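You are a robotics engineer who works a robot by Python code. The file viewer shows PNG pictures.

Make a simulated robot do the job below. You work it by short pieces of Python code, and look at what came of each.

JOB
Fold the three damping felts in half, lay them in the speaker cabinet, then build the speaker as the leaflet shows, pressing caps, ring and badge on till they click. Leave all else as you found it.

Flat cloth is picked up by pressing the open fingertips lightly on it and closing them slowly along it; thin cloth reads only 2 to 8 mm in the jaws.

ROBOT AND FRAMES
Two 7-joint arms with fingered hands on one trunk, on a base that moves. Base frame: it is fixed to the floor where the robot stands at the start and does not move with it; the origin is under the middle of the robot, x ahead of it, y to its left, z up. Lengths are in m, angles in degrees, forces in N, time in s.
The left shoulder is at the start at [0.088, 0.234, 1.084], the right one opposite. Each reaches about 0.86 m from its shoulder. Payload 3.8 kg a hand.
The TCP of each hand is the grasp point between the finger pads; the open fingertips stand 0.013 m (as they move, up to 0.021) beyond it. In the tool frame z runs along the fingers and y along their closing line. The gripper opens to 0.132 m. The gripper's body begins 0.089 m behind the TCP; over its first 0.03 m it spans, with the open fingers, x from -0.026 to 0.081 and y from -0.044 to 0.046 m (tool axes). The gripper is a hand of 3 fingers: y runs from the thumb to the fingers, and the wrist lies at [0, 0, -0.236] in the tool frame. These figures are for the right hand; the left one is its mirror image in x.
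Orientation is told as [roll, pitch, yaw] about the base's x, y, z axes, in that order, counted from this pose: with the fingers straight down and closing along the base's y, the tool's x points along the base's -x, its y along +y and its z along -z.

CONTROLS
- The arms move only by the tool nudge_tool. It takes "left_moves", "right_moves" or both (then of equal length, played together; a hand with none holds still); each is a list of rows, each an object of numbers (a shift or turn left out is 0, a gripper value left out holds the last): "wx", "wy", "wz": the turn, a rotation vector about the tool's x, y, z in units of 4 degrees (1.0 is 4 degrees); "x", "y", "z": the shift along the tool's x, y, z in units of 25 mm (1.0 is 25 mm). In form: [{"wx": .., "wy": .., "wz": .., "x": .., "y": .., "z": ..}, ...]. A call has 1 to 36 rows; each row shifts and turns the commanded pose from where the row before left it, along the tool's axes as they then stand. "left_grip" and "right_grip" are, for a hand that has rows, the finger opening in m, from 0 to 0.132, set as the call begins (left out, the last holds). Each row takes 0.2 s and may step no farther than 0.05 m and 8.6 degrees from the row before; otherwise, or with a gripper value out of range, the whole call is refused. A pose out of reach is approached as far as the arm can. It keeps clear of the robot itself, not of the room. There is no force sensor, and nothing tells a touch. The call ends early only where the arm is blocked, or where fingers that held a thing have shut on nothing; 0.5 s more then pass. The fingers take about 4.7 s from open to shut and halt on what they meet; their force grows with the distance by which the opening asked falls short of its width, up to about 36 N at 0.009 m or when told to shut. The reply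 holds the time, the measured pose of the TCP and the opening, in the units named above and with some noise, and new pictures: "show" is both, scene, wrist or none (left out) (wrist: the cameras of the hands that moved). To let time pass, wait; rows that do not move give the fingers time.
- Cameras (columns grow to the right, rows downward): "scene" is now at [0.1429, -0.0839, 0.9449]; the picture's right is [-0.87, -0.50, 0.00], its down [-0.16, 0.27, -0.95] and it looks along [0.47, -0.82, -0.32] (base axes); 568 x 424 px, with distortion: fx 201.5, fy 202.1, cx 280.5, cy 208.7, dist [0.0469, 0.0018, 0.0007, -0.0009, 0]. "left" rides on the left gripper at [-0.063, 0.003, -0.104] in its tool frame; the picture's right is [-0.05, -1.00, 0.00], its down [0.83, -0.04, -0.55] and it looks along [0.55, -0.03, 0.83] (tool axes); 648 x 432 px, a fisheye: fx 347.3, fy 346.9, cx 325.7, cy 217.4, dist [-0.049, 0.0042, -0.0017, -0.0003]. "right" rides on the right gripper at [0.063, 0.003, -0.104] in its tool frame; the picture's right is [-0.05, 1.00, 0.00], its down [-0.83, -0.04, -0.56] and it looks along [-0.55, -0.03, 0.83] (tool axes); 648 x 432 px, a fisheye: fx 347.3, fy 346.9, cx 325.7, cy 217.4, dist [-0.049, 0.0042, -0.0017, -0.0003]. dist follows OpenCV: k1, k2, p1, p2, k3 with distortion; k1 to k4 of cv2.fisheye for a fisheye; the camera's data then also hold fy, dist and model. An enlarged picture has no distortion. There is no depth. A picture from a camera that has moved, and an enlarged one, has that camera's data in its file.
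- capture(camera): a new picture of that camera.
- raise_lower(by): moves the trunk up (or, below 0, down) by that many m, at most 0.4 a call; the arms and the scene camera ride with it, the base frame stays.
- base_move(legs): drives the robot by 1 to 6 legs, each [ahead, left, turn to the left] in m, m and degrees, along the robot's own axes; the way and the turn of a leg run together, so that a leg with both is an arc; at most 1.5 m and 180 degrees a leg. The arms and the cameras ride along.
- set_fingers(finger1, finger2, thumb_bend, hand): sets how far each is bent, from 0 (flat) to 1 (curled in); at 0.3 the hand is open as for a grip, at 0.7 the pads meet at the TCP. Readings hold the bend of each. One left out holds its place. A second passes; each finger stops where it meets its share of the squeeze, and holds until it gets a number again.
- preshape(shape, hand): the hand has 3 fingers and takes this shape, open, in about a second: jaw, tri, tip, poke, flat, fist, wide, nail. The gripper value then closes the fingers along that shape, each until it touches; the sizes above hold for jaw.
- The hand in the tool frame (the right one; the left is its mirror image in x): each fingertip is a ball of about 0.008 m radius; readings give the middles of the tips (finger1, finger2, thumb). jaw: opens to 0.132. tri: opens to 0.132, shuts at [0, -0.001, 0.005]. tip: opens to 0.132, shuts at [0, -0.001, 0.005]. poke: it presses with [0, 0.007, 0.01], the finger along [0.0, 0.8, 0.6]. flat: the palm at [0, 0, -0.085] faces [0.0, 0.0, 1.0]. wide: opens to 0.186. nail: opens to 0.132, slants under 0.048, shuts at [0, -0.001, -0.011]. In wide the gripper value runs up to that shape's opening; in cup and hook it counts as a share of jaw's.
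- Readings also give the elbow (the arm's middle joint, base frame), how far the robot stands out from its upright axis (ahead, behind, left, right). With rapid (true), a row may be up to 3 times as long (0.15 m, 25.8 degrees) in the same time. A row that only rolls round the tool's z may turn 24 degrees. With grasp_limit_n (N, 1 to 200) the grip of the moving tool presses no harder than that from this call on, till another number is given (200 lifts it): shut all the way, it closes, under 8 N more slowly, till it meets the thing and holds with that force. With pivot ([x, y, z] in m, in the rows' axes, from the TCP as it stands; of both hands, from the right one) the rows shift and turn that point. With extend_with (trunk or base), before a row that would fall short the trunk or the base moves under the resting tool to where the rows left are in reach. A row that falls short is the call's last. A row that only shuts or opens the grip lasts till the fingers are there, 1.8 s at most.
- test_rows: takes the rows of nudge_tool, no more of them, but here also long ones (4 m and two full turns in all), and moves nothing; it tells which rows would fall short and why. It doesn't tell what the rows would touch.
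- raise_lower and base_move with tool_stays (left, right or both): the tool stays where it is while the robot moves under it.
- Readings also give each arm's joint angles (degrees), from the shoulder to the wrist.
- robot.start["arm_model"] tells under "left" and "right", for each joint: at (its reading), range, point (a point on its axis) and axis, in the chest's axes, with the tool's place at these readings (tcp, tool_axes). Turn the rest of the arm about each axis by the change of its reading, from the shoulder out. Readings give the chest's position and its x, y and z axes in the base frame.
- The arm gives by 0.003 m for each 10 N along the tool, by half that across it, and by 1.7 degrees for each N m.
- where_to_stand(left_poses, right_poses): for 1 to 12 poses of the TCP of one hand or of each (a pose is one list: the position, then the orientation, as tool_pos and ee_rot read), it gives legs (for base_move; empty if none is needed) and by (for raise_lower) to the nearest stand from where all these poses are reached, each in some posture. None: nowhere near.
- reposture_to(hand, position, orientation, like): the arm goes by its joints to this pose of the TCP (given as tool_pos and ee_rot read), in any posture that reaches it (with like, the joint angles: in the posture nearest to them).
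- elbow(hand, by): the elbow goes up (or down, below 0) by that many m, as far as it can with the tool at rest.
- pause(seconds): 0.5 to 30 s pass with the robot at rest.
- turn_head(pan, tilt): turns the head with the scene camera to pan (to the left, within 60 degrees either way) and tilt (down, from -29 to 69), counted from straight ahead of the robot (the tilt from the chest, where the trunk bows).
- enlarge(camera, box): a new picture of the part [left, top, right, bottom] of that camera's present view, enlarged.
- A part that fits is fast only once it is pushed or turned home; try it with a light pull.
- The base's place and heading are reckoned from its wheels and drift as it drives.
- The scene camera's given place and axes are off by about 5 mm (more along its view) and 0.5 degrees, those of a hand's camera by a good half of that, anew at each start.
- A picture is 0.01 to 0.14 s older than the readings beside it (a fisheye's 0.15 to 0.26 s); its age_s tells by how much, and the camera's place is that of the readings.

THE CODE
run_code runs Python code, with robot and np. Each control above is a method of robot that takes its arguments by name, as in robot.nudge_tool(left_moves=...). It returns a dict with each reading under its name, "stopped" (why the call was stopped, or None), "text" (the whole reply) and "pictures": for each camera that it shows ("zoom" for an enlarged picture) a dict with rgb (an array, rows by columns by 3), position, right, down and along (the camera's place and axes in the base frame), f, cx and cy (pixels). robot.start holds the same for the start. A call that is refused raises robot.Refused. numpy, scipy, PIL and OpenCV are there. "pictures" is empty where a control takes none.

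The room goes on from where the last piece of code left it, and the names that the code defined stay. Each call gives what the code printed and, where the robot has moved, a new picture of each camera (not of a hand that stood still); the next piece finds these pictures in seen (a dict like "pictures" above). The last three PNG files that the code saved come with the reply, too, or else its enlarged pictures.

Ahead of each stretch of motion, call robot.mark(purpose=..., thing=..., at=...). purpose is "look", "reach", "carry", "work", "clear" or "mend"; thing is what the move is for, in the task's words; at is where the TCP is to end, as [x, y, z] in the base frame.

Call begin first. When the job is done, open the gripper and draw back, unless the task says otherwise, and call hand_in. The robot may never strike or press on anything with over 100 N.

Request:
begin()

```text
The code runs in /workdir/runs/start0.
time: 0.0
left_tool_pos: [0.4849, -0.0374, 0.9414]
left_ee_rot: [0.1, 0.0, -0.3]
left_gripper_width: 0.132
left_shape: jaw
left_bend: [0.3, 0.3, 0.3]
left_fingertips: [[-0.012, 0.0742, 0.0049], [0.0121, 0.0742, 0.0053], [0.0001, -0.0751, 0.0034]]
left_joint angles: [123.1, 34.9, -70.8, 87.3, -80.8, 96.5, -10.0]
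left_elbow: [0.4058, 0.248, 1.1402]
right_tool_pos: [0.3388, -0.4994, 0.9523]
right_ee_rot: [0.0, -0.3, 0.3]
right_gripper_width: 0.132
right_shape: jaw
right_bend: [0.3, 0.3, 0.3]
right_fingertips: [[0.0107, 0.0738, 0.0045], [-0.0121, 0.0741, 0.0047], [-0.0002, -0.075, 0.0042]]
right_joint angles: [-43.8, 93.4, 81.1, 110.3, -75.7, 97.4, 106.7]
right_elbow: [0.0478, -0.5579, 1.1409]
trunk travel left (down, up): [-0.375, 0.107]
robot x, y, heading: [0.0005, 0.0008, 0.0]
stands out: [0.57, 0.28, 0.32, 0.62]
chest position: [0.041, -0.0001, 1.0737]
chest axes: [[0.8925, 0.0, -0.4511], [0.0, 1.0, 0.0], [0.4511, 0.0, 0.8925]]
head pan, tilt: [-60.2, 18.4]
at 0 s; pictures: scene, right, left
```

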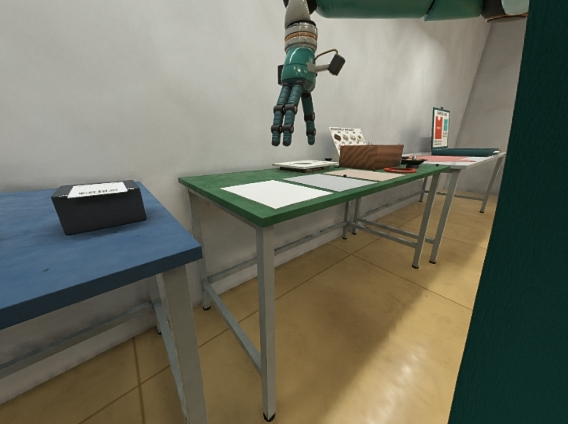

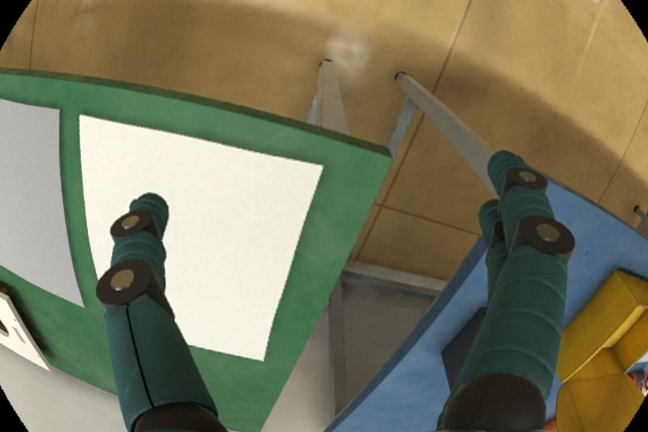

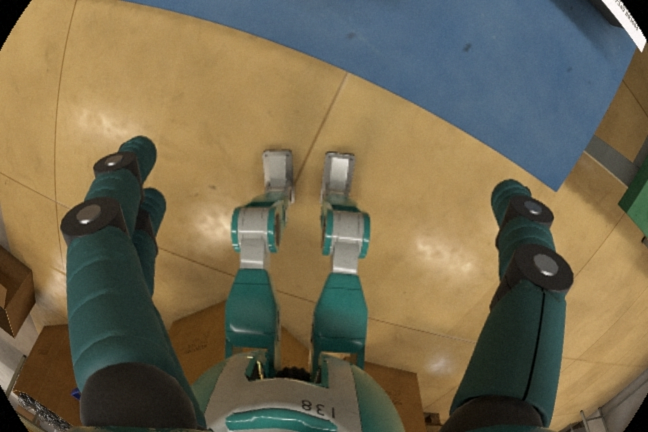

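```python
print(robot.start.keys())
for k,v in robot.start['pictures'].items():
    print(k,{a:(b if a!='rgb' else b.shape) for a,b in v.items()})
print(robot.start['arm_model'])
r=robot.enlarge(camera='scene',box=[260,110,440,220])
print(r['text'])
r=robot.enlarge(camera='scene',box=[320,118,380,163])
r=robot.enlarge(camera='scene',box=[170,140,450,260])
```

```text
dict_keys(['stopped', 'text', 'time', 'left_tool_pos', 'left_ee_rot', 'left_gripper_width', 'left_shape', 'left_bend', 'left_fingertips', 'left_joint angles', 'left_elbow', 'right_tool_pos', 'right_ee_rot', 'right_gripper_width', 'right_shape', 'right_bend', 'right_fingertips', 'right_joint angles', 'right_elbow', 'trunk travel left (down, up)', 'robot x, y, heading', 'stands out', 'chest position', 'chest axes', 'head pan, tilt', 'pictures', 'arm_model'])
scene {'position': array([ 0.1429, -0.0839,  0.9449]), 'right': array([-0.8674, -0.4976,  0.    ]), 'down': array([-0.1571,  0.2738, -0.9489]), 'along': array([ 0.4721, -0.8231, -0.3157]), 'f': 201.5, 'cx': 280.5, 'cy': 208.7, 'fy': 202.1, 'dist': array([ 0.0469,  0.0018,  0.0007, -0.0009,  0.    ]), 'model': 'radial', 'age_s': 0.089, 'rgb': (424, 568, 3)}
right {'position': array([ 0.2752, -0.4973,  1.0559]), 'right': array([4.680e-02, 9.989e-01, 3.000e-04]), 'down': array([ 0.8281, -0.0389,  0.5592]), 'along': array([ 0.5586, -0.0259, -0.829 ]), 'f': 347.3, 'cx': 325.7, 'cy': 217.4, 'fy': 346.9, 'dist': array([-0.049 ,  0.0042, -0.0017, -0.0003]), 'model': 'fisheye', 'age_s': 0.198, 'rgb': (432, 648, 3)}
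left {'position': array([ 0.547 , -0.034 ,  1.0452]), 'right': array([ 0.0465, -0.9989, -0.0013]), 'down': array([-0.8311, -0.0394,  0.5547]), 'along': array([-0.5542, -0.0248, -0.8321]), 'f': 347.3, 'cx': 325.7, 'cy': 217.4, 'fy': 346.9, 'dist': array([-0.049 ,  0.0042, -0.0017, -0.0003]), 'model': 'fisheye', 'age_s': 0.228, 'rgb': (432, 648, 3)}
{'left': {'at': [123.12, 34.89, -70.82, 87.27, -80.85, 96.46, -10.01], 'range': [[-66.0, 170.0], [-23.0, 147.0], [-147.0, 147.0], [2.0, 144.0], [-164.0, 164.0], [-115.0, 115.0], [-172.0, 172.0]], 'point': [[0.02, 0.1739, 0.0], [0.0371, 0.2336, 0.0301], [0.1143, 0.2468, 0.0869], [0.2961, 0.2484, 0.2238], [0.329, 0.1606, 0.2575], [0.3491, -0.0377, 0.2929], [0.3739, -0.0376, 0.2438]], 'axis': [[0.0, -0.9553, -0.2955], [-0.5464, -0.2475, 0.8001], [-0.7979, -0.1366, -0.5871], [0.5997, -0.0814, -0.7961], [-0.099, 0.9797, -0.1747], [0.8794, 0.1682, 0.4455], [-0.4517, -0.0014, 0.8922]], 'slides': [False, False, False, False, False, False, False], 'tcp': [0.4558, -0.0374, 0.082], 'tool_axes': [[-0.8922, 0.0057, -0.4517], [0.0044, 1.0, 0.0038], [0.4517, 0.0014, -0.8922]]}, 'right': {'at': [-43.78, 93.4, 81.05, 110.29, -75.74, 97.42, 106.74], 'range': [[-66.0, 170.0], [-23.0, 147.0], [-147.0, 147.0], [2.0, 144.0], [-164.0, 164.0], [-115.0, 115.0], [-172.0, 172.0]], 'point': [[0.02, -0.1739, 0.0], [0.0059, -0.2412, 0.0054], [-0.0101, -0.3359, 0.0173], [-0.0243, -0.5583, 0.0635], [0.0538, -0.5583, 0.1255], [0.2127, -0.4995, 0.2362], [0.2378, -0.4995, 0.1872]], 'axis': [[0.0, -0.9553, 0.2955], [-0.722, 0.2045, 0.661], [-0.1649, -0.9787, 0.1225], [-0.6088, 0.1988, 0.7681], [0.7851, 0.2906, 0.547], [-0.2608, 0.9561, -0.1336], [0.4557, 0.0, -0.8901]], 'slides': [False, False, False, False, False, False, False], 'tcp': [0.3204, -0.4995, 0.0258],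 'tool_axes': [[-0.8901, -0.0052, -0.4557], [-0.0046, 1.0, -0.0024], [0.4557, 0.0, -0.8901]]}}
3.23 times; it has an f, cx and cy of its own
at 0 s; pictures: 002_zoom.png, 003_zoom.png, 004_zoom.png
```

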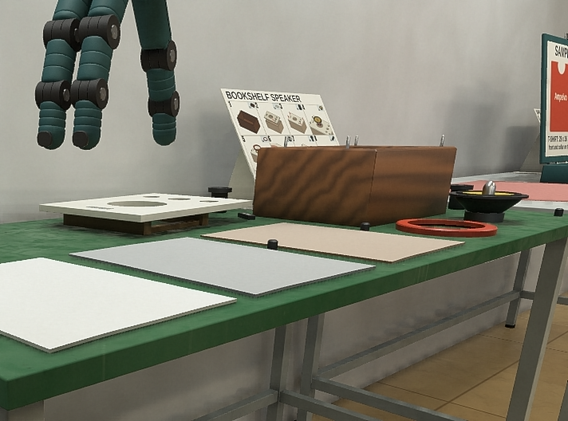

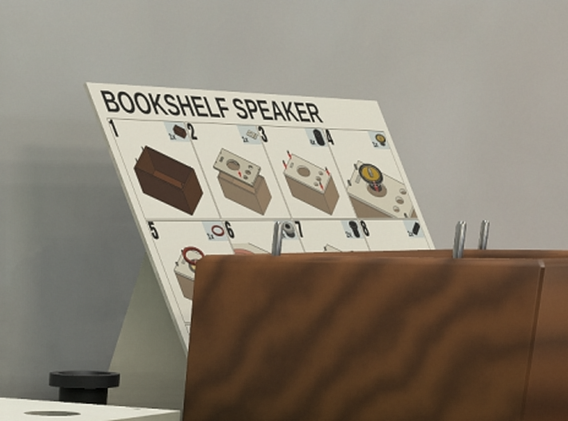

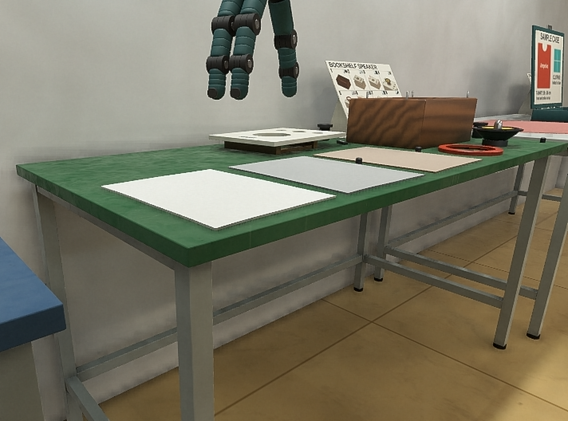

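```python
import cv2
from PIL import Image, ImageDraw
from scipy.spatial.transform import Rotation as Rot
np.set_printoptions(precision=4,suppress=True)
def Kmat(p): return np.array([[p['f'],0,p['cx']],[0,p.get('fy',p['f']),p['cy']],[0,0,1.]])
def Rcam(p): return np.array([p['right'],p['down'],p['along']],float).T
def ray(p,uv):
    pt=np.array([[uv]],float); K=Kmat(p)
    m=p.get('model'); d=p.get('dist')
    if m=='fisheye': n=cv2.fisheye.undistortPoints(pt,K,np.array(d,float))[0,0]
    elif d is not None and np.any(d): n=cv2.undistortPoints(pt,K,np.array(d,float))[0,0]
    else: n=np.array([(uv[0]-K[0,2])/K[0,0],(uv[1]-K[1,2])/K[1,1]])
    v=Rcam(p)@np.array([n[0],n[1],1.]); return np.array(p['position'],float),v/np.linalg.norm(v)
def proj(p,X):
    X=np.atleast_2d(np.array(X,float)); c=(X-p['position'])@Rcam(p); K=Kmat(p)
    m=p.get('model'); d=p.get('dist')
    if m=='fisheye': o=cv2.fisheye.projectPoints(c[None],np.zeros(3),np.zeros(3),K,np.array(d,float))[0][0]
    else: o=cv2.projectPoints(c,np.zeros(3),np.zeros(3),K,np.array(d if d is not None else np.zeros(5),float))[0][:,0]
    return o
def onz(p,uv,z):
    o,v=ray(p,uv); return o+v*(z-o[2])/v[2]
def tri(*obs):
    A=np.zeros((3,3));b=np.zeros(3);rs=[]
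    for p,uv in obs:
        o,v=ray(p,uv);M=np.eye(3)-np.outer(v,v);A+=M;b+=M@o;rs.append((o,M))
    X=np.linalg.solve(A,b); return X,[round(float(np.linalg.norm(M@(X-o))),4) for o,M in rs]
S0=robot.start['pictures']
z3=r['pictures']['zoom']; print({a:b for a,b in z3.items() if a!='rgb'})
print('corner',tri((z3,(188,252)),(S0['right'],(391,152))))
print(tri((z3,(215,227)),(S0['right'],(322,166))))
print(tri((z3,(336,196)),(S0['right'],(80,115))))
print(tri((z3,(101,186)),(S0['right'],(265,360))))
```

```text
{'position': array([ 0.1429, -0.0839,  0.9449]), 'right': array([-0.8674, -0.4976,  0.    ]), 'down': array([-0.1571,  0.2738, -0.9489]), 'along': array([ 0.4721, -0.8231, -0.3157]), 'f': 418.6, 'cx': 226.0, 'cy': 228.4, 'age_s': 0.089}
corner (array([ 0.3991, -0.4441,  0.7705]), [0.0001, 0.0001])
(array([ 0.4035, -0.5072,  0.7822]), [0.0019, 0.0019])
(array([ 0.322 , -0.7473,  0.7795]), [0.0045, 0.0045])
(array([ 0.7021, -0.6069,  0.7833]), [0.003, 0.003])
at 0 s; pictures: none, as the robot has not moved
```

```python
for n,uv in dict(back_left=(17,165),corner=(188,250),front_mid=(450,172),white1=(215,227),white2=(336,196),white3=(213,169),white4=(101,186),grey1=(337,191),grey2=(424,176),grey4=(229,167),pink1=(428,171),pink2=(481,160),pink4=(313,155),cabL=(347,142),cabM=(424,149),cabR=(473,139),ring=(470,151)).items():
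    print(n,onz(z3,uv,0.78))
r=robot.enlarge(camera='scene',box=[380,130,520,235])
r=robot.enlarge(camera='scene',box=[0,150,260,345])
r=robot.enlarge(camera='left',box=[0,200,648,432])
```

```text
back_left [ 1.0336 -0.6747  0.78  ]
corner [ 0.3883 -0.4293  0.78  ]
front_mid [ 0.1685 -1.0726  0.78  ]
white1 [ 0.4043 -0.5118  0.78  ]
white2 [ 0.3174 -0.7476  0.78  ]
white3 [ 0.6177 -0.8549  0.78  ]
white4 [ 0.7039 -0.6113  0.78  ]
grey1 [ 0.3258 -0.7834  0.78  ]
grey2 [ 0.2111 -0.999   0.78  ]
grey4 [ 0.5997 -0.8937  0.78  ]
pink1 [ 0.2096 -1.062   0.78  ]
pink2 [ 0.1115 -1.2859  0.78  ]
pink4 [ 0.4956 -1.1602  0.78  ]
cabL [ 0.4921 -1.4921  0.78  ]
cabM [ 0.2542 -1.4331  0.78  ]
cabR [ 0.1339 -1.7982  0.78  ]
ring [ 0.1377 -1.4523  0.78  ]
at 0 s; pictures: 005_zoom.png, 006_zoom.png, 007_zoom.png
```

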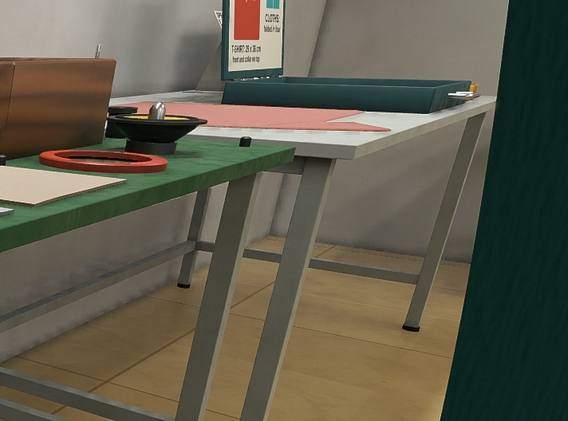

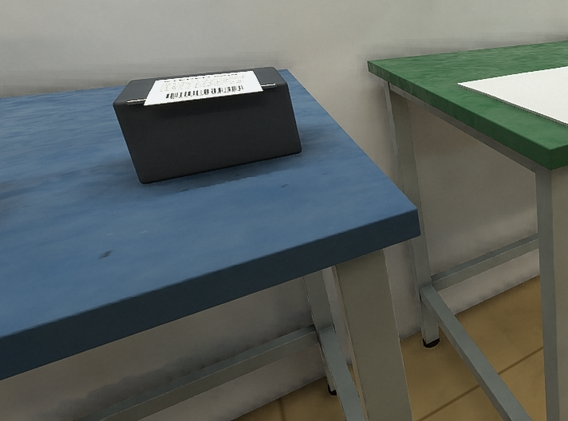

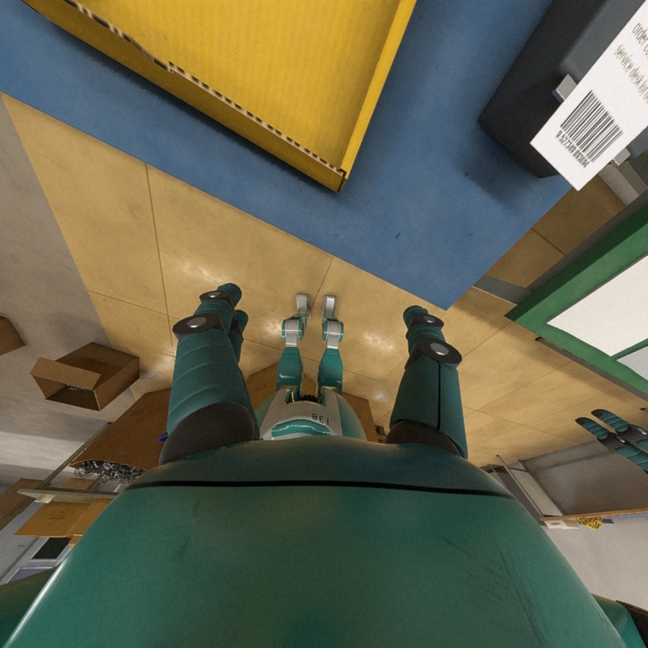

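```python
zl=r['pictures']['zoom'];print({a:b for a,b in zl.items() if a!='rgb'})
for uv in [(165,392),(110,425),(250,374),(272,366),(372,400),(378,440),(95,410),(140,380),(35,375),(497,455),(545,525),(648,450)]:
    print(uv,onz(zl,uv,0),onz(zl,uv,0.75))
r=robot.enlarge(camera='left',box=[0,232,300,432])
r=robot.enlarge(camera='left',box=[348,232,648,432])
```

```text
{'position': array([ 0.547 , -0.034 ,  1.0452]), 'right': array([ 0.0465, -0.9989, -0.0013]), 'down': array([-0.8311, -0.0394,  0.5547]), 'along': array([-0.5542, -0.0248, -0.8321]), 'f': 151.1, 'cx': 323.8, 'cy': 323.8, 'age_s': 0.228}
(165, 392) [-1.2147  1.7799  0.    ] [0.0494 0.4783 0.75  ]
(110, 425) [-2.1338  3.0696  0.    ] [-0.2102  0.8426  0.75  ]
(250, 374) [-0.8307  0.6927  0.    ] [0.1579 0.1713 0.75  ]
(272, 366) [-0.6921  0.4396  0.    ] [0.197  0.0998 0.75  ]
(372, 400) [-1.2653 -0.721   0.    ] [ 0.0351 -0.228   0.75  ]
(378, 440) [-2.4823 -1.0983  0.    ] [-0.3086 -0.3346  0.75  ]
(95, 410) [-1.6886  2.9474  0.    ] [-0.0844  0.8081  0.75  ]
(140, 380) [-0.9933  1.9345  0.    ] [0.112 0.522 0.75 ]
(35, 375) [-0.9592  3.0138  0.    ] [0.1216 0.8268 0.75  ]
(497, 455) [-3.0837 -3.6097  0.    ] [-0.4784 -1.0439  0.75  ]
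(545, 525) [-16.9069 -16.9048   0.    ] [-4.3826 -4.7989  0.75  ]
(648, 450) [-2.6836 -6.2246  0.    ] [-0.3654 -1.7824  0.75  ]
at 0 s; pictures: 008_zoom.png, 009_zoom.png
```

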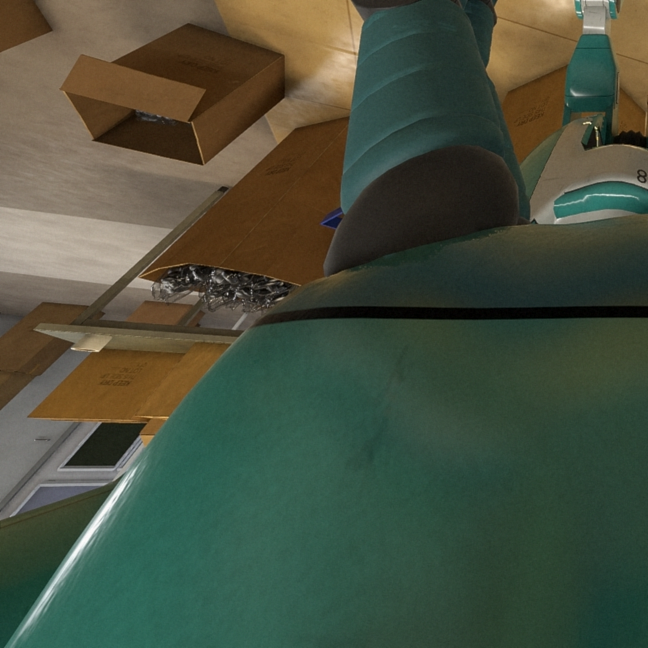

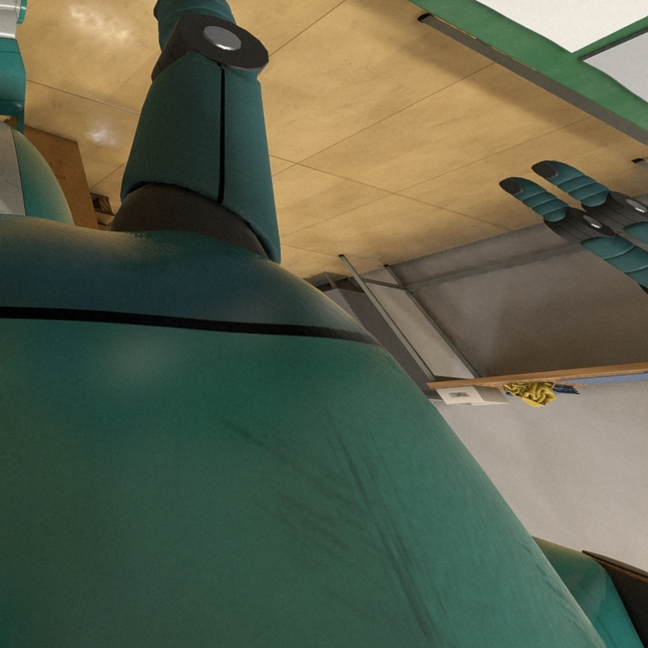

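```python
def arc(dx,dy,th):
    t=np.radians(th); c,s=np.cos(t/2),np.sin(t/2); k=1 if abs(t)<1e-6 else (t/2)/s
    return [float(k*(c*dx+s*dy)),float(k*(-s*dx+c*dy)),float(th)]
robot.mark(purpose='reach',thing='damping felts',at=[-0.05,-1.44,1.05])
r=robot.raise_lower(by=0.10); print(r['text'])
r=robot.base_move(legs=[arc(-0.206,-0.857,-19.3)]); print(r['text'])
r=robot.turn_head(pan=0,tilt=25); print(r['text'])
```

```text
time: 2.5
left_tool_pos: [0.4847, -0.0371, 1.0404]
left_ee_rot: [0.1, -0.1, -0.3]
left_gripper_width: 0.132
left_shape: jaw
left_bend: [0.3, 0.3, 0.3]
left_fingertips: [[-0.012, 0.0742, 0.0049], [0.0121, 0.0742, 0.0053], [0.0001, -0.0751, 0.0034]]
left_joint angles: [105.9, 26.3, -71.8, 72.7, -82.3, 94.8, -21.3]
left_elbow: [0.3511, 0.229, 1.2481]
right_tool_pos: [0.339, -0.499, 1.052]
right_ee_rot: [0.0, -0.4, 0.3]
right_gripper_width: 0.132
right_shape: jaw
right_bend: [0.3, 0.3, 0.3]
right_fingertips: [[0.0107, 0.0738, 0.0045], [-0.0121, 0.0741, 0.0047], [-0.0002, -0.075, 0.0042]]
right_joint angles: [-12.8, 105.3, 28.4, 102.3, -73.8, 92.6, 105.4]
right_elbow: [0.044, -0.5522, 1.2639]
trunk travel left (down, up): [-0.475, 0.007]
robot x, y, heading: [0.0006, 0.0008, 0.0]
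stands out: [0.57, 0.28, 0.31, 0.62]
chest position: [-0.0113, -0.0001, 1.1785]
chest axes: [[0.9881, 0.0, -0.1539], [0.0, 1.0, 0.0], [0.1539, 0.0, 0.9881]]
head pan, tilt: [-45.9, 18.4]
time: 10.6
left_tool_pos: [0.2377, -1.0631, 1.0413]
left_ee_rot: [0.1, -0.2, -19.2]
left_gripper_width: 0.132
left_shape: jaw
left_bend: [0.3, 0.3, 0.3]
left_fingertips: [[-0.012, 0.0742, 0.0049], [0.0121, 0.0742, 0.0053], [0.0001, -0.0751, 0.0034]]
left_joint angles: [106.0, 26.2, -71.8, 72.5, -82.3, 94.9, -21.3]
left_elbow: [0.1969, -0.768, 1.2479]
right_tool_pos: [-0.0496, -1.4532, 1.0523]
right_ee_rot: [0.1, -0.5, -18.6]
right_gripper_width: 0.132
right_shape: jaw
right_bend: [0.3, 0.3, 0.3]
right_fingertips: [[0.0107, 0.0738, 0.0045], [-0.0121, 0.0741, 0.0047], [-0.0002, -0.075, 0.0042]]
right_joint angles: [-12.7, 105.1, 28.6, 102.3, -73.9, 92.8, 105.3]
right_elbow: [-0.3461, -1.4072, 1.2641]
trunk travel left (down, up): [-0.475, 0.007]
robot x, y, heading: [-0.2075, -0.8692, -19.1]
stands out: [0.57, 0.28, 0.31, 0.62]
chest position: [-0.2202, -0.8673, 1.1786]
chest axes: [[0.9351, -0.3193, -0.1537], [0.3232, 0.9463, 0.0004], [0.1454, -0.05, 0.9881]]
head pan, tilt: [-45.8, 18.4]
time: 12.1
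left_tool_pos: [0.2379, -1.0627, 1.0413]
left_ee_rot: [0.1, -0.2, -19.2]
left_gripper_width: 0.132
left_shape: jaw
left_bend: [0.3, 0.3, 0.3]
left_fingertips: [[-0.012, 0.0742, 0.0049], [0.0121, 0.0742, 0.0053], [0.0001, -0.0751, 0.0034]]
left_joint angles: [106.0, 26.2, -71.8, 72.5, -82.3, 94.9, -21.3]
left_elbow: [0.1969, -0.768, 1.2479]
right_tool_pos: [-0.0494, -1.4527, 1.0524]
right_ee_rot: [0.0, -0.5, -18.6]
right_gripper_width: 0.132
right_shape: jaw
right_bend: [0.3, 0.3, 0.3]
right_fingertips: [[0.0107, 0.0738, 0.0045], [-0.0121, 0.0741, 0.0047], [-0.0002, -0.075, 0.0042]]
right_joint angles: [-12.7, 105.1, 28.6, 102.3, -73.9, 92.8, 105.3]
right_elbow: [-0.3461, -1.4072, 1.2641]
trunk travel left (down, up): [-0.475, 0.007]
robot x, y, heading: [-0.2074, -0.869, -19.1]
stands out: [0.57, 0.28, 0.31, 0.62]
chest position: [-0.22, -0.8668, 1.1786]
chest axes: [[0.9351, -0.3193, -0.1538], [0.3232, 0.9463, 0.0], [0.1456, -0.0497, 0.9881]]
head pan, tilt: [0.1, 24.9]
at 12 s; pictures: scene, right, left
```

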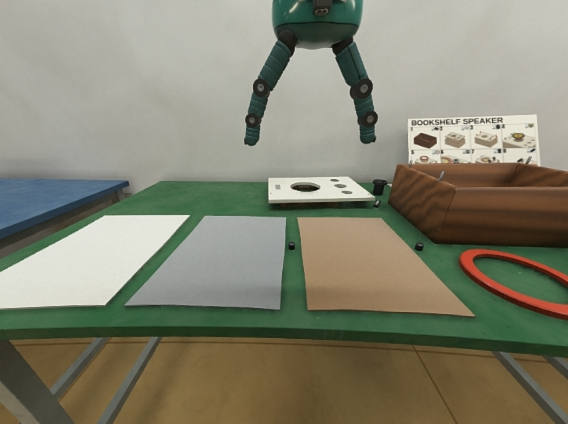

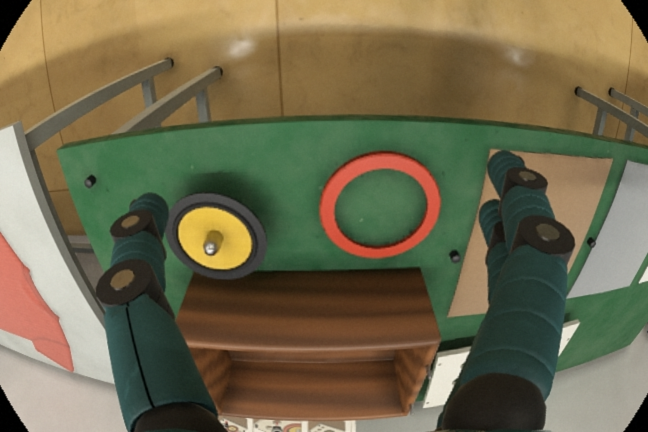

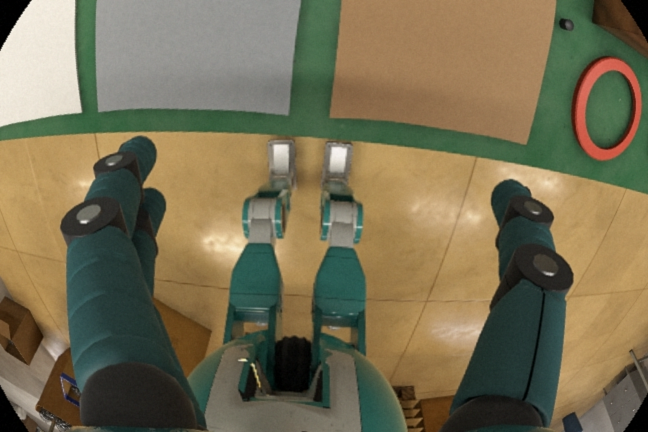

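```python
S1=dict(seen)
print({a:b for a,b in seen['scene'].items() if a!='rgb'})
def zoom(cam,box,name=None):
    p=robot.enlarge(camera=cam,box=[int(round(b)) for b in box])['pictures']['zoom']
    if name: Image.fromarray(p['rgb']).save(name)
    return p
za=zoom('scene',[402,108,480,170]);zb=zoom('scene',[468,108,546,170]);zc=zoom('scene',[260,150,420,250])
```

```text
{'position': array([-0.0162, -0.9361,  1.066 ]), 'right': array([-0.3221, -0.9467,  0.    ]), 'down': array([-0.3988,  0.1357, -0.907 ]), 'along': array([ 0.8586, -0.2921, -0.4212]), 'f': 201.5, 'cx': 280.5, 'cy': 208.7, 'fy': 202.1, 'dist': array([ 0.0469,  0.0018,  0.0007, -0.0009,  0.    ]), 'model': 'radial', 'age_s': 0.081}
at 12 s; pictures: 014_zoom.png, 015_zoom.png, 016_zoom.png
```

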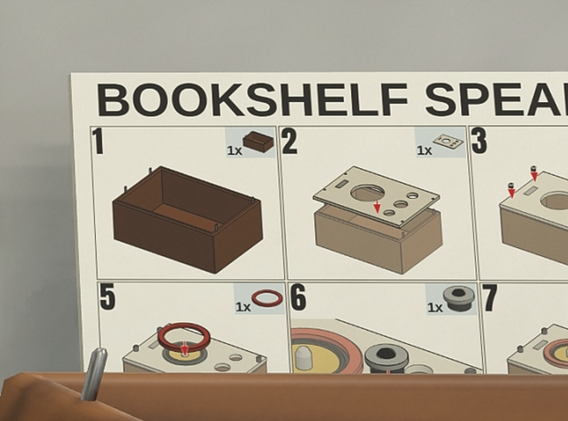

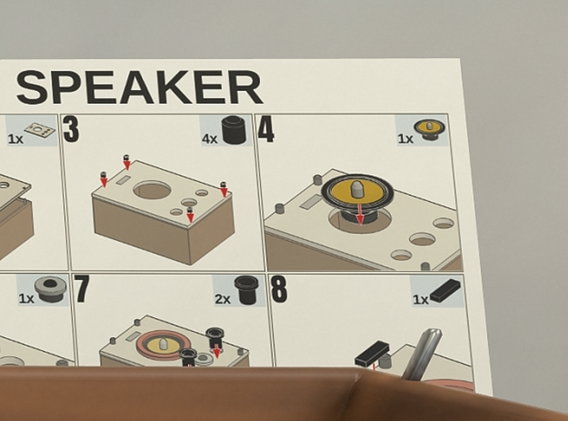

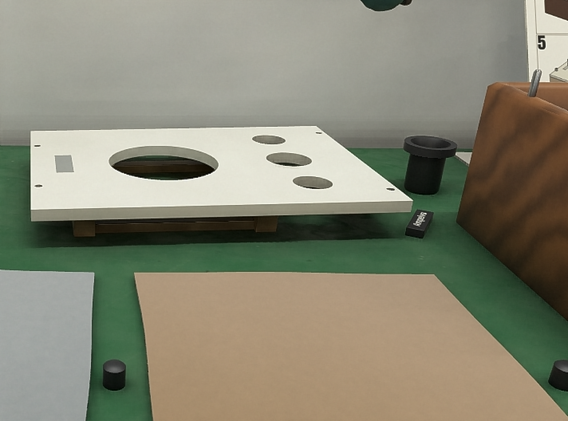

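```python
zd=zoom('right',[200,300,460,432]);ze=zoom('right',[40,130,300,330]);zf=zoom('scene',[368,140,568,290])
```

```text
at 12 s; pictures: 017_zoom.png, 018_zoom.png, 019_zoom.png
```

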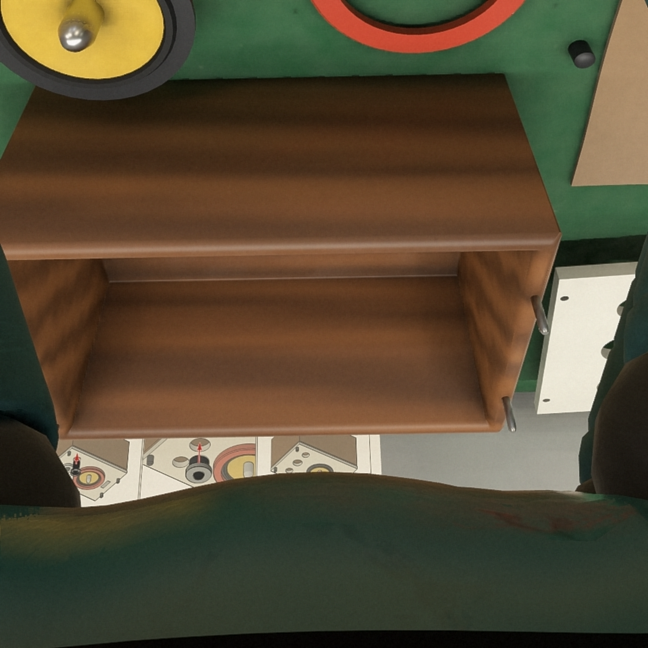

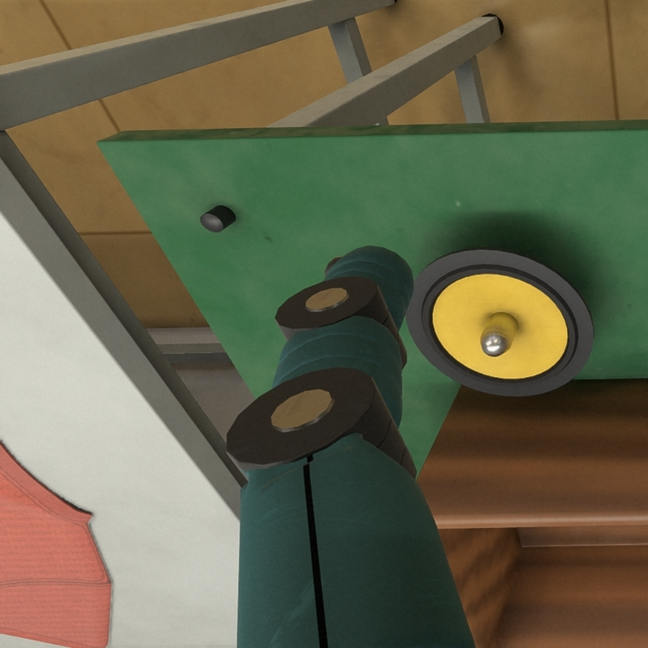

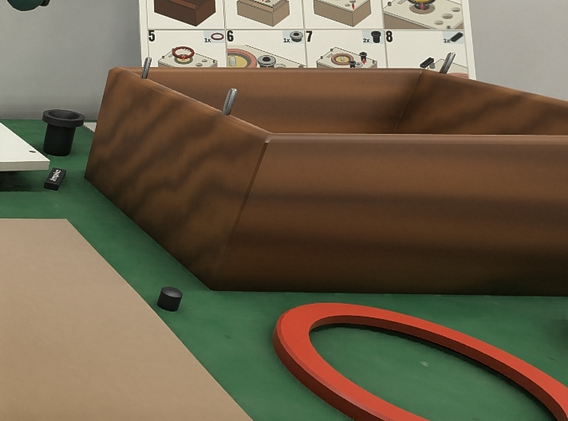

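```python
TH=np.radians(-19.1); C0=np.array([0.388,-0.43,0])
RT=Rot.from_euler('z',TH).as_matrix()
def T2B(p): return C0+np.array(p,float)@RT.T
def B2T(p): return (np.array(p,float)-C0)@RT
def ortho(p,x0,x1,y0,y1,z,res=0.001,grid=0.05,name=None):
    # picture: up = +X, left = +Y
    xs=np.arange(x1,x0,-res); ys=np.arange(y1,y0,-res)
    X,Y=np.meshgrid(xs,ys,indexing='ij')
    P=T2B(np.stack([X.ravel(),Y.ravel(),np.full(X.size,z)],1))
    uv=proj(p,P).reshape(X.shape+(2,)).astype(np.float32)
    front=((P-p['position'])@p['along']).reshape(X.shape)>0.01
    uv[~front]=-10
    im=cv2.remap(p['rgb'],uv[...,0],uv[...,1],cv2.INTER_CUBIC)
    I=Image.fromarray(im); d=ImageDraw.Draw(I,'RGBA')
    if grid:
        for gx in np.arange(np.ceil(x0/grid)*grid,x1,grid):
            v=(x1-gx)/res; d.line([(0,v),(I.width,v)],fill=(0,255,255,70)); d.text((2,v-11),'%.3f'%gx,fill=(255,0,255,255))
        for gy in np.arange(np.ceil(y0/grid)*grid,y1,grid):
            u=(y1-gy)/res; d.line([(u,0),(u,I.height)],fill=(0,255,255,70)); d.text((u+2,2),'%.3f'%gy,fill=(255,0,255,255))
    if name: I.save(name)
    return I
def triT(*obs):
    X,e=tri(*obs); return B2T(X),e
sc,le,ri=S1['scene'],S1['left'],S1['right']
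print(triT((sc,(308,309)),(le,(330,116)),(ri,(612,158))))
print(triT((sc,(474,316)),(le,(527,144)),(ri,(489,149))))
print(triT((sc,(280,308)),(le,(290,115))))
print(triT((sc,(125,305)),(le,(97,111))))
print(triT((sc,(106,305)),(le,(81,113))))
print('cab corner',triT((zf,(214,289)),(zd,(504,74))))
print('cab top',triT((zf,(268,137)),(zd,(560,238))))
print('pin',triT((zf,(233,89)),(zd,(545,333))),triT((zf,(149,58)),(zd,(513,431))))
print('cap',triT((zf,(170,292)),(zd,(584,57))))
print('pinkfar',triT((zf,(66,219)),(zd,(572,185))))
ortho(sc,-0.05,0.7,-1.4,0.05,0.78,res=0.0012,grid=0.1,name='o1.png')
ortho(ri,-0.05,0.7,-1.6,-0.3,0.78,res=0.0012,grid=0.1,name='o2.png')
ortho(le,-0.05,0.4,-1.3,0.0,0.78,res=0.0012,grid=0.1,name='o3.png')
```

```text
(array([ 0.0179, -0.654 ,  0.7775]), [0.0005, 0.0012, 0.0014])
(array([ 0.0128, -0.9067,  0.7806]), [0.0014, 0.0024, 0.0035])
(array([ 0.017 , -0.609 ,  0.7797]), [0.0005, 0.0005])
(array([ 0.0315, -0.3501,  0.7737]), [0.0002, 0.0002])
(array([ 0.032 , -0.32  ,  0.7744]), [0.0002, 0.0002])
cab corner (array([ 0.2042, -0.9817,  0.7829]), [0.0026, 0.0026])
cab top (array([ 0.2053, -0.9815,  0.9198]), [0.001, 0.001])
pin (array([ 0.2633, -0.988 ,  0.9425]), [0.0014, 0.0014]) (array([ 0.3918, -0.991 ,  0.9422]), [0.0016, 0.0016])
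cap (array([ 0.1841, -0.9297,  0.7918]), [0.0012, 0.0012])
pinkfar (array([ 0.3322, -0.9107,  0.7837]), [0.002, 0.002])
at 12 s; pictures: o1.png, o2.png, o3.png
```

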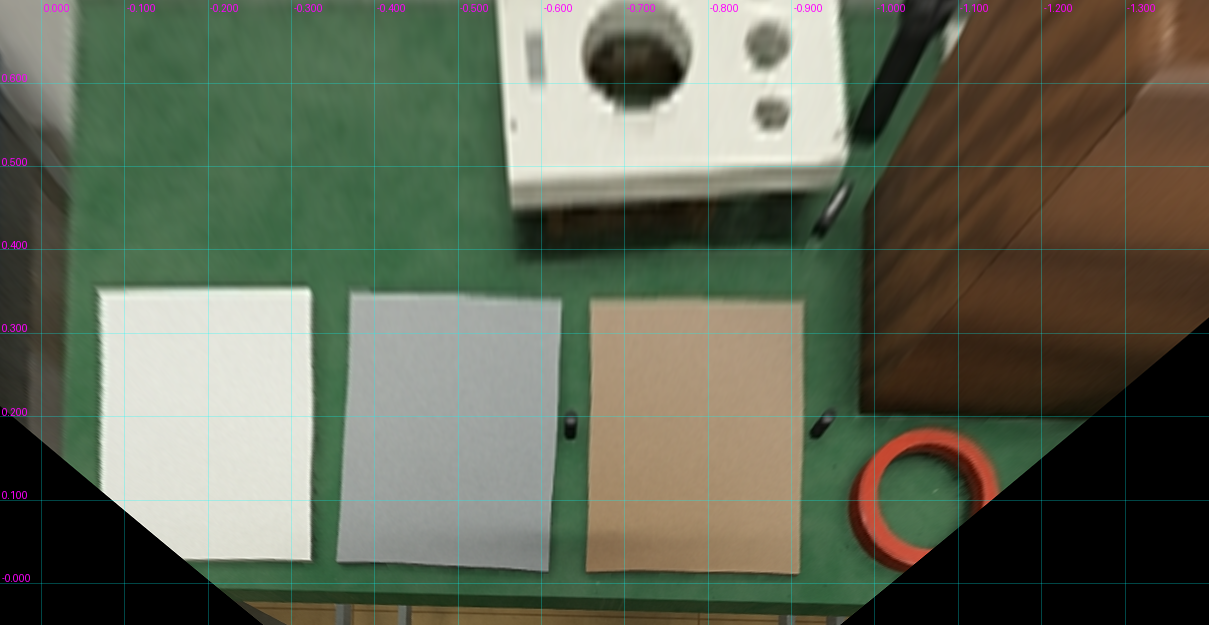

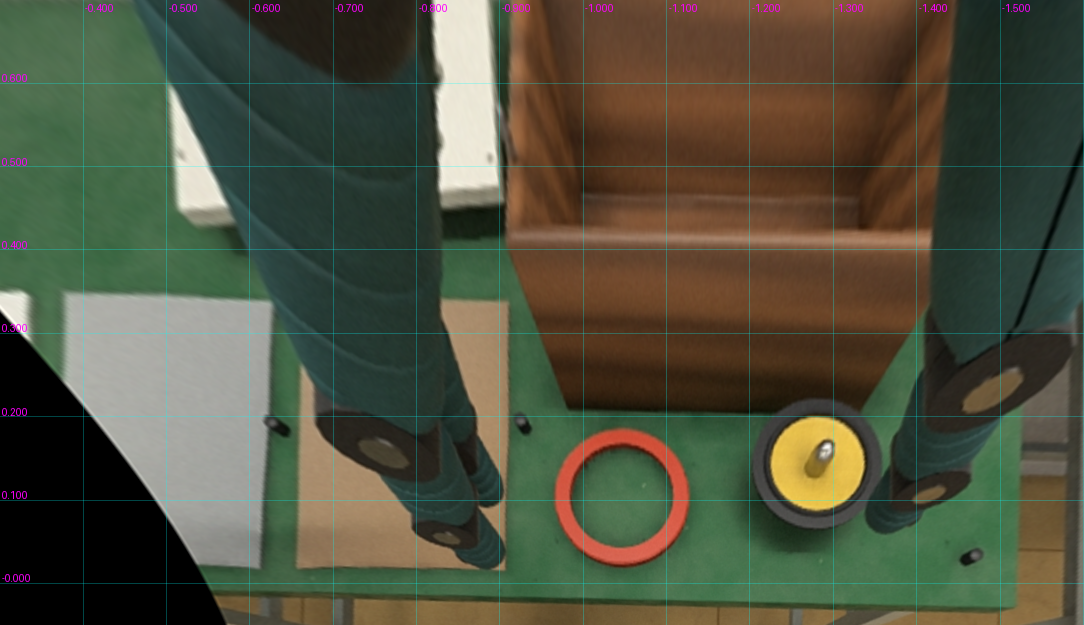

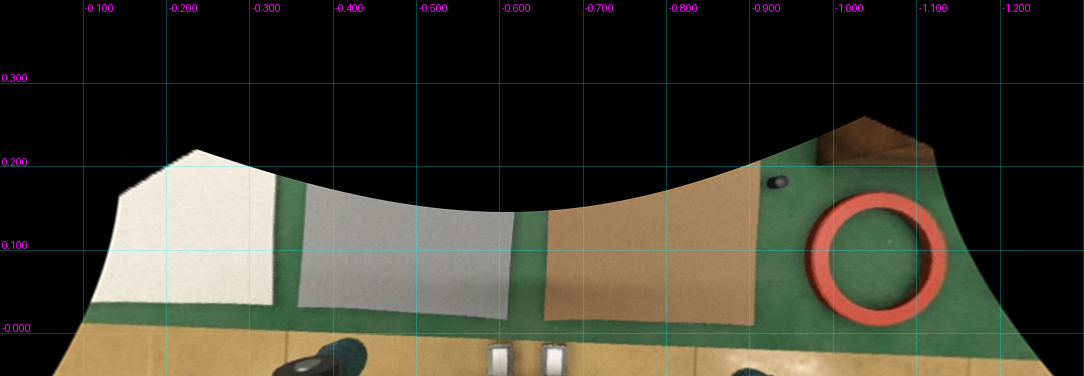

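```python
from scipy.spatial.transform import Slerp
R0=np.diag([-1.,1,-1])
def e2R(e): return Rot.from_euler('xyz',e,degrees=True).as_matrix()@R0
def R2e(R): return Rot.from_matrix(R@R0).as_euler('xyz',degrees=True)
ST={'r':r}
def upd(r):
    if 'left_tool_pos' in r: ST['r']=r
    return r
def state():
    return ST['r']
def pose(h):
    r=state(); return B2T(r[h+'_tool_pos']), RT.T@e2R(r[h+'_ee_rot'])
def ori(yaw,fwd=0,side=0):
    # table frame; fwd: fingers lean toward +X, side: fingers lean toward +Y
    return Rot.from_euler('y',-fwd,degrees=True).as_matrix()@Rot.from_euler('x',side,degrees=True).as_matrix()@Rot.from_euler('z',yaw,degrees=True).as_matrix()@R0
def p6(p,R): return [float(x) for x in T2B(p)]+[float(x) for x in R2e(RT@R)]
def baseT():
    b=state()['robot x, y, heading']; return B2T([b[0],b[1],0])[:2], b[2]-np.degrees(TH)
def mkrows(start,poses):
    p,R=start; out=[]
    for q,Q in poses:
        d=R.T@(np.array(q)-p)/0.025; w=Rot.from_matrix(R.T@Q).as_rotvec(degrees=True)/4
        out.append(dict(x=float(d[0]),y=float(d[1]),z=float(d[2]),wx=float(w[0]),wy=float(w[1]),wz=float(w[2]))); p,R=np.array(q,float),Q
    return out
def brief(r=None):
    r=r or state()
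    print('t',r['time'],'stopped',r['stopped'],'base',*baseT())
    for h in ('left','right'):
        p,R=pose(h); print(' ',h,p,R2e(R).round(1),'w',r[h+'_gripper_width'],'tips',np.array(r[h+'_fingertips']).round(4).tolist(),'q',r[h+'_joint angles'])
upd(robot.capture(camera='scene')); 
try: brief()
except Exception as e: print('err',e)
print(robot.capture(camera='scene').keys())
```

```text
t 12.1 stopped None base [-0.419  -0.6097] 0.0
  left [ 0.0652 -0.647   1.0413] [ 0.1 -0.2 -0.1] w 0.132 tips [[-0.012, 0.0742, 0.0049], [0.0121, 0.0742, 0.0053], [0.0001, -0.0751, 0.0034]] q [106.0, 26.2, -71.8, 72.5, -82.3, 94.9, -21.3]
  right [-0.0787 -1.1095  1.0524] [ 0.  -0.5  0.5] w 0.132 tips [[0.0107, 0.0738, 0.0045], [-0.0121, 0.0741, 0.0047], [-0.0002, -0.075, 0.0042]] q [-12.7, 105.1, 28.6, 102.3, -73.9, 92.8, 105.3]
dict_keys(['stopped', 'text', 'taken', 'pictures'])
at 12 s; pictures: none, as the robot has not moved
```

```python
from scipy.optimize import least_squares
AM=robot.start['arm_model']
def fk(h,q,full=False):
    m=AM[h]; R=np.eye(3); t=np.zeros(3); pts=[]
    for a0,qi,pt,ax in zip(m['at'],q,m['point'],m['axis']):
        ax=np.array(ax)/np.linalg.norm(ax); pt=np.array(pt); pts.append(R@pt+t)
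        Ri=Rot.from_rotvec(ax*np.radians(qi-a0)).as_matrix()
        t=t+R@(pt-Ri@pt); R=R@Ri
    out=(R@np.array(m['tcp'])+t, R@np.array(m['tool_axes']).T)
    return out+(pts,) if full else out
def chestT(base=None):
    r=state(); c=B2T(r['chest position']); A=RT.T@np.array(r['chest axes']).T
    if base is not None:
        b,_=baseT(); c=c+np.r_[np.array(base)-b,0]
    return c,A
def ik(h,p,R,q0=None,base=None,w=0.0005):
    c,A=chestT(base); pc=A.T@(np.array(p)-c); Rc=A.T@R
    rg=np.array(AM[h]['range']); q0=np.array(q0 if q0 is not None else state()[h+'_joint angles'],float)
    q0=np.clip(q0,rg[:,0]+1.1,rg[:,1]-1.1)
    def f(q):
        a,B=fk(h,q); U,_,V=np.linalg.svd(B); B=U@V
        return np.r_[(a-pc)*10,Rot.from_matrix(Rc.T@B).as_rotvec(),(q-q0)*w*0.1]
    s=least_squares(f,q0,bounds=(rg[:,0]+1,rg[:,1]-1))
    return s.x.round(0),round(float(np.linalg.norm(s.fun[:6])),4)
for h in ('left','right'):
    c,A=chestT(); a,B=fk(h,state()[h+'_joint angles']); print(c+A@a,pose(h)[0])
for base in [(-0.30,-0.78)]:
  for h,y in (('left',-0.71),('right',-0.85)):
    for yaw in (90,-90):
        q=None
        for k in (0.33,0.66,1): q,e=ik(h,[0.18,y,0.79],ori(yaw*k),q,base=base)
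        print(h,yaw,q,e)
```

```text
[ 0.0653 -0.6471  1.0417] [ 0.0652 -0.647   1.0413]
[-0.0789 -1.1096  1.0528] [-0.0787 -1.1095  1.0524]
left 90 [  78.   34.  -78.   82. -103.   77.   64.] 0.0
left -90 [  84.   35.  -87.   82.  -97.   71. -114.] 0.0
right 90 [  62.   26.  -52.   81. -123.   95.   57.] 0.0
right -90 [  42.   -4.    7.   82. -163.  112.  171.] 0.5544
at 12 s; pictures: none, as the robot has not moved
```

```python
from scipy.interpolate import PchipInterpolator
from scipy.spatial.transform import RotationSpline
def _curve(start,wps,knots):
    P=np.array([start[0]]+[np.array(w[0],float) for w in wps]); Rs=Rot.from_matrix(np.array([start[1]]+[w[1] for w in wps]))
    fp=PchipInterpolator(knots,P) if len(P)>2 else (lambda s:P[0]+np.outer((np.atleast_1d(s)-knots[0])/(knots[1]-knots[0]),P[1]-P[0]))
    return fp,Slerp(knots,Rs)
def plan(paths,v=0.035,wv=7.0,n=None,ease=True,starts=None):
    # paths: {hand:[(p,R),...]} same number of waypoints for both hands
    starts=starts or {h:pose(h) for h in paths}
    m=len(next(iter(paths.values()))); seg=np.zeros(m)
    for h,w in paths.items():
        a=starts[h]
        for i,b in enumerate(w):
            seg[i]=max(seg[i],np.linalg.norm(np.array(b[0])-a[0])/v,np.degrees(Rot.from_matrix(a[1].T@b[1]).magnitude())/wv,1e-3); a=(np.array(b[0],float),b[1])
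    kn=np.r_[0,np.cumsum(seg)]; L=kn[-1]
    N=n or max(1,int(np.ceil(L+(1.5 if ease and L>1.5 else 0))))
    while True:
        wts=np.ones(N)
        if ease and N>=4: wts[0]=wts[-1]=0.45; wts[1]=wts[-2]=0.85
        s=np.minimum(np.cumsum(wts)/wts.sum()*L,L); out={}; ok=True
        for h,w in paths.items():
            fp,fr=_curve(starts[h],w,kn); ps=fp(s); Rs=fr(s).as_matrix()
            out[h]=mkrows(starts[h],list(zip(ps,Rs)))
            for x in out[h]:
                if np.linalg.norm([x['x'],x['y'],x['z']])*0.025>0.0495 or np.linalg.norm([x['wx'],x['wy'],x['wz']])*4>8.5: ok=False
        if ok: return out
        N+=1
def go(paths,grip=None,show='none',test=False,v=0.035,wv=7.0,n=None,ease=True,starts=None,quiet=False,hold=0,**kw):
    rows=plan(paths,v,wv,n,ease,starts)
    for h in rows: rows[h]=rows[h]+[dict(x=0.)]*hold
    N=len(next(iter(rows.values())))
    if test:
        t=robot.test_rows(**{h+'_moves':rows[h][:36] for h in rows}); print(N,'rows:',t['text']); return t
    for i in range(0,N,36):
        a={h+'_moves':rows[h][i:i+36] for h in rows}
        if grip is not None and i==0:
            for h in rows:
                g=grip.get(h) if isinstance(grip,dict) else grip
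                if g is not None: a[h+'_grip']=float(g)
        if show!='none' and i+36>=N: a['show']=show
        r=upd(robot.nudge_tool(**a,**kw))
        if r['stopped']: print('STOPPED',r['stopped']); break
    if not quiet: brief()
    return r
def mark(purpose,thing,at): robot.mark(purpose=purpose,thing=thing,at=[float(x) for x in T2B(at)])
def drive(X,Y,hd=0,**kw):
    b,h=baseT(); d=np.array([X,Y])-b; c,s=np.cos(np.radians(h)),np.sin(np.radians(h))
    dth=hd-h
    if abs(dth)<0.4: dth=0
    r=upd(robot.base_move(legs=[arc(c*d[0]+s*d[1],-s*d[0]+c*d[1],dth)],**kw)); brief(); return r
def cap(c): return robot.capture(camera=c)['pictures'][c]
mark('reach','brown damping felt',[0.18,-0.72,0.87])
drive(-0.28,-0.78)
r=upd(robot.turn_head(pan=0,tilt=40))
```

```text
t 14.8 stopped None base [-0.2811 -0.7777] 0.0
  left [ 0.2072 -0.8157  1.041 ] [ 0.1 -0.2 -0.1] w 0.132 tips [[-0.012, 0.0742, 0.0049], [0.0121, 0.0742, 0.0053], [0.0001, -0.0751, 0.0034]] q [106.0, 26.2, -71.8, 72.5, -82.3, 94.9, -21.3]
  right [ 0.0628 -1.2783  1.0527] [ 0.  -0.5  0.5] w 0.132 tips [[0.0107, 0.0738, 0.0045], [-0.0121, 0.0741, 0.0047], [-0.0002, -0.075, 0.0042]] q [-12.7, 105.1, 28.6, 102.3, -73.9, 92.8, 105.3]
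at 16 s; pictures: scene, right, left
```

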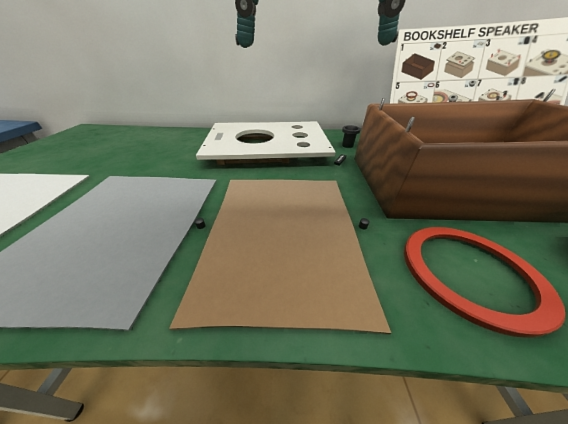

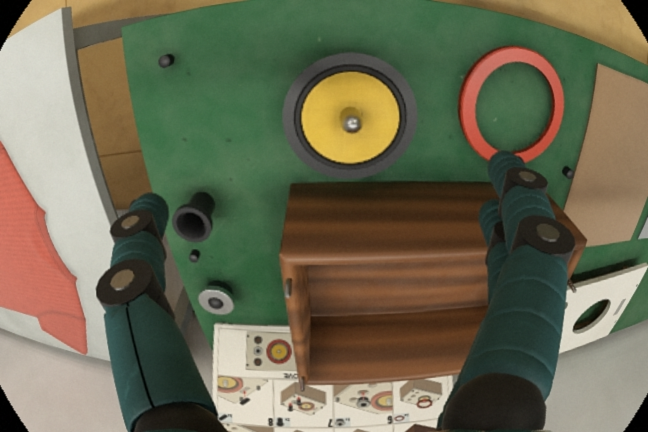

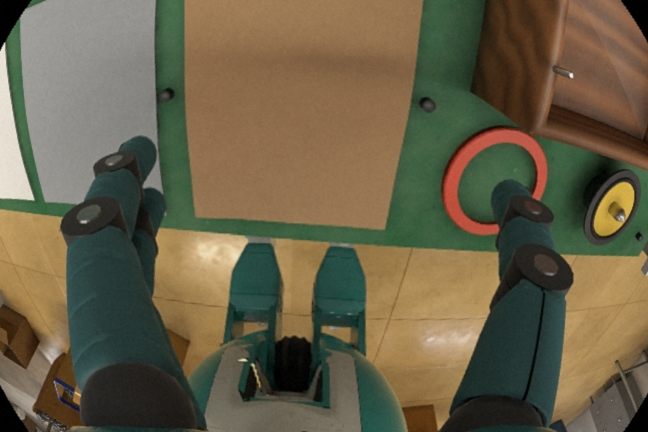

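```python
S2=dict(seen)
a=zoom('right',[200,310,330,432]); b=zoom('right',[300,340,460,432]); c=zoom('right',[150,180,270,330])
Z2=(a,b,c)
Image.fromarray(a['rgb'][::-1,::-1]).save('a.png');Image.fromarray(b['rgb'][::-1,::-1]).save('b.png');Image.fromarray(c['rgb'][::-1,::-1]).save('c.png')
```

```text
at 16 s; pictures: a.png, b.png, c.png
```

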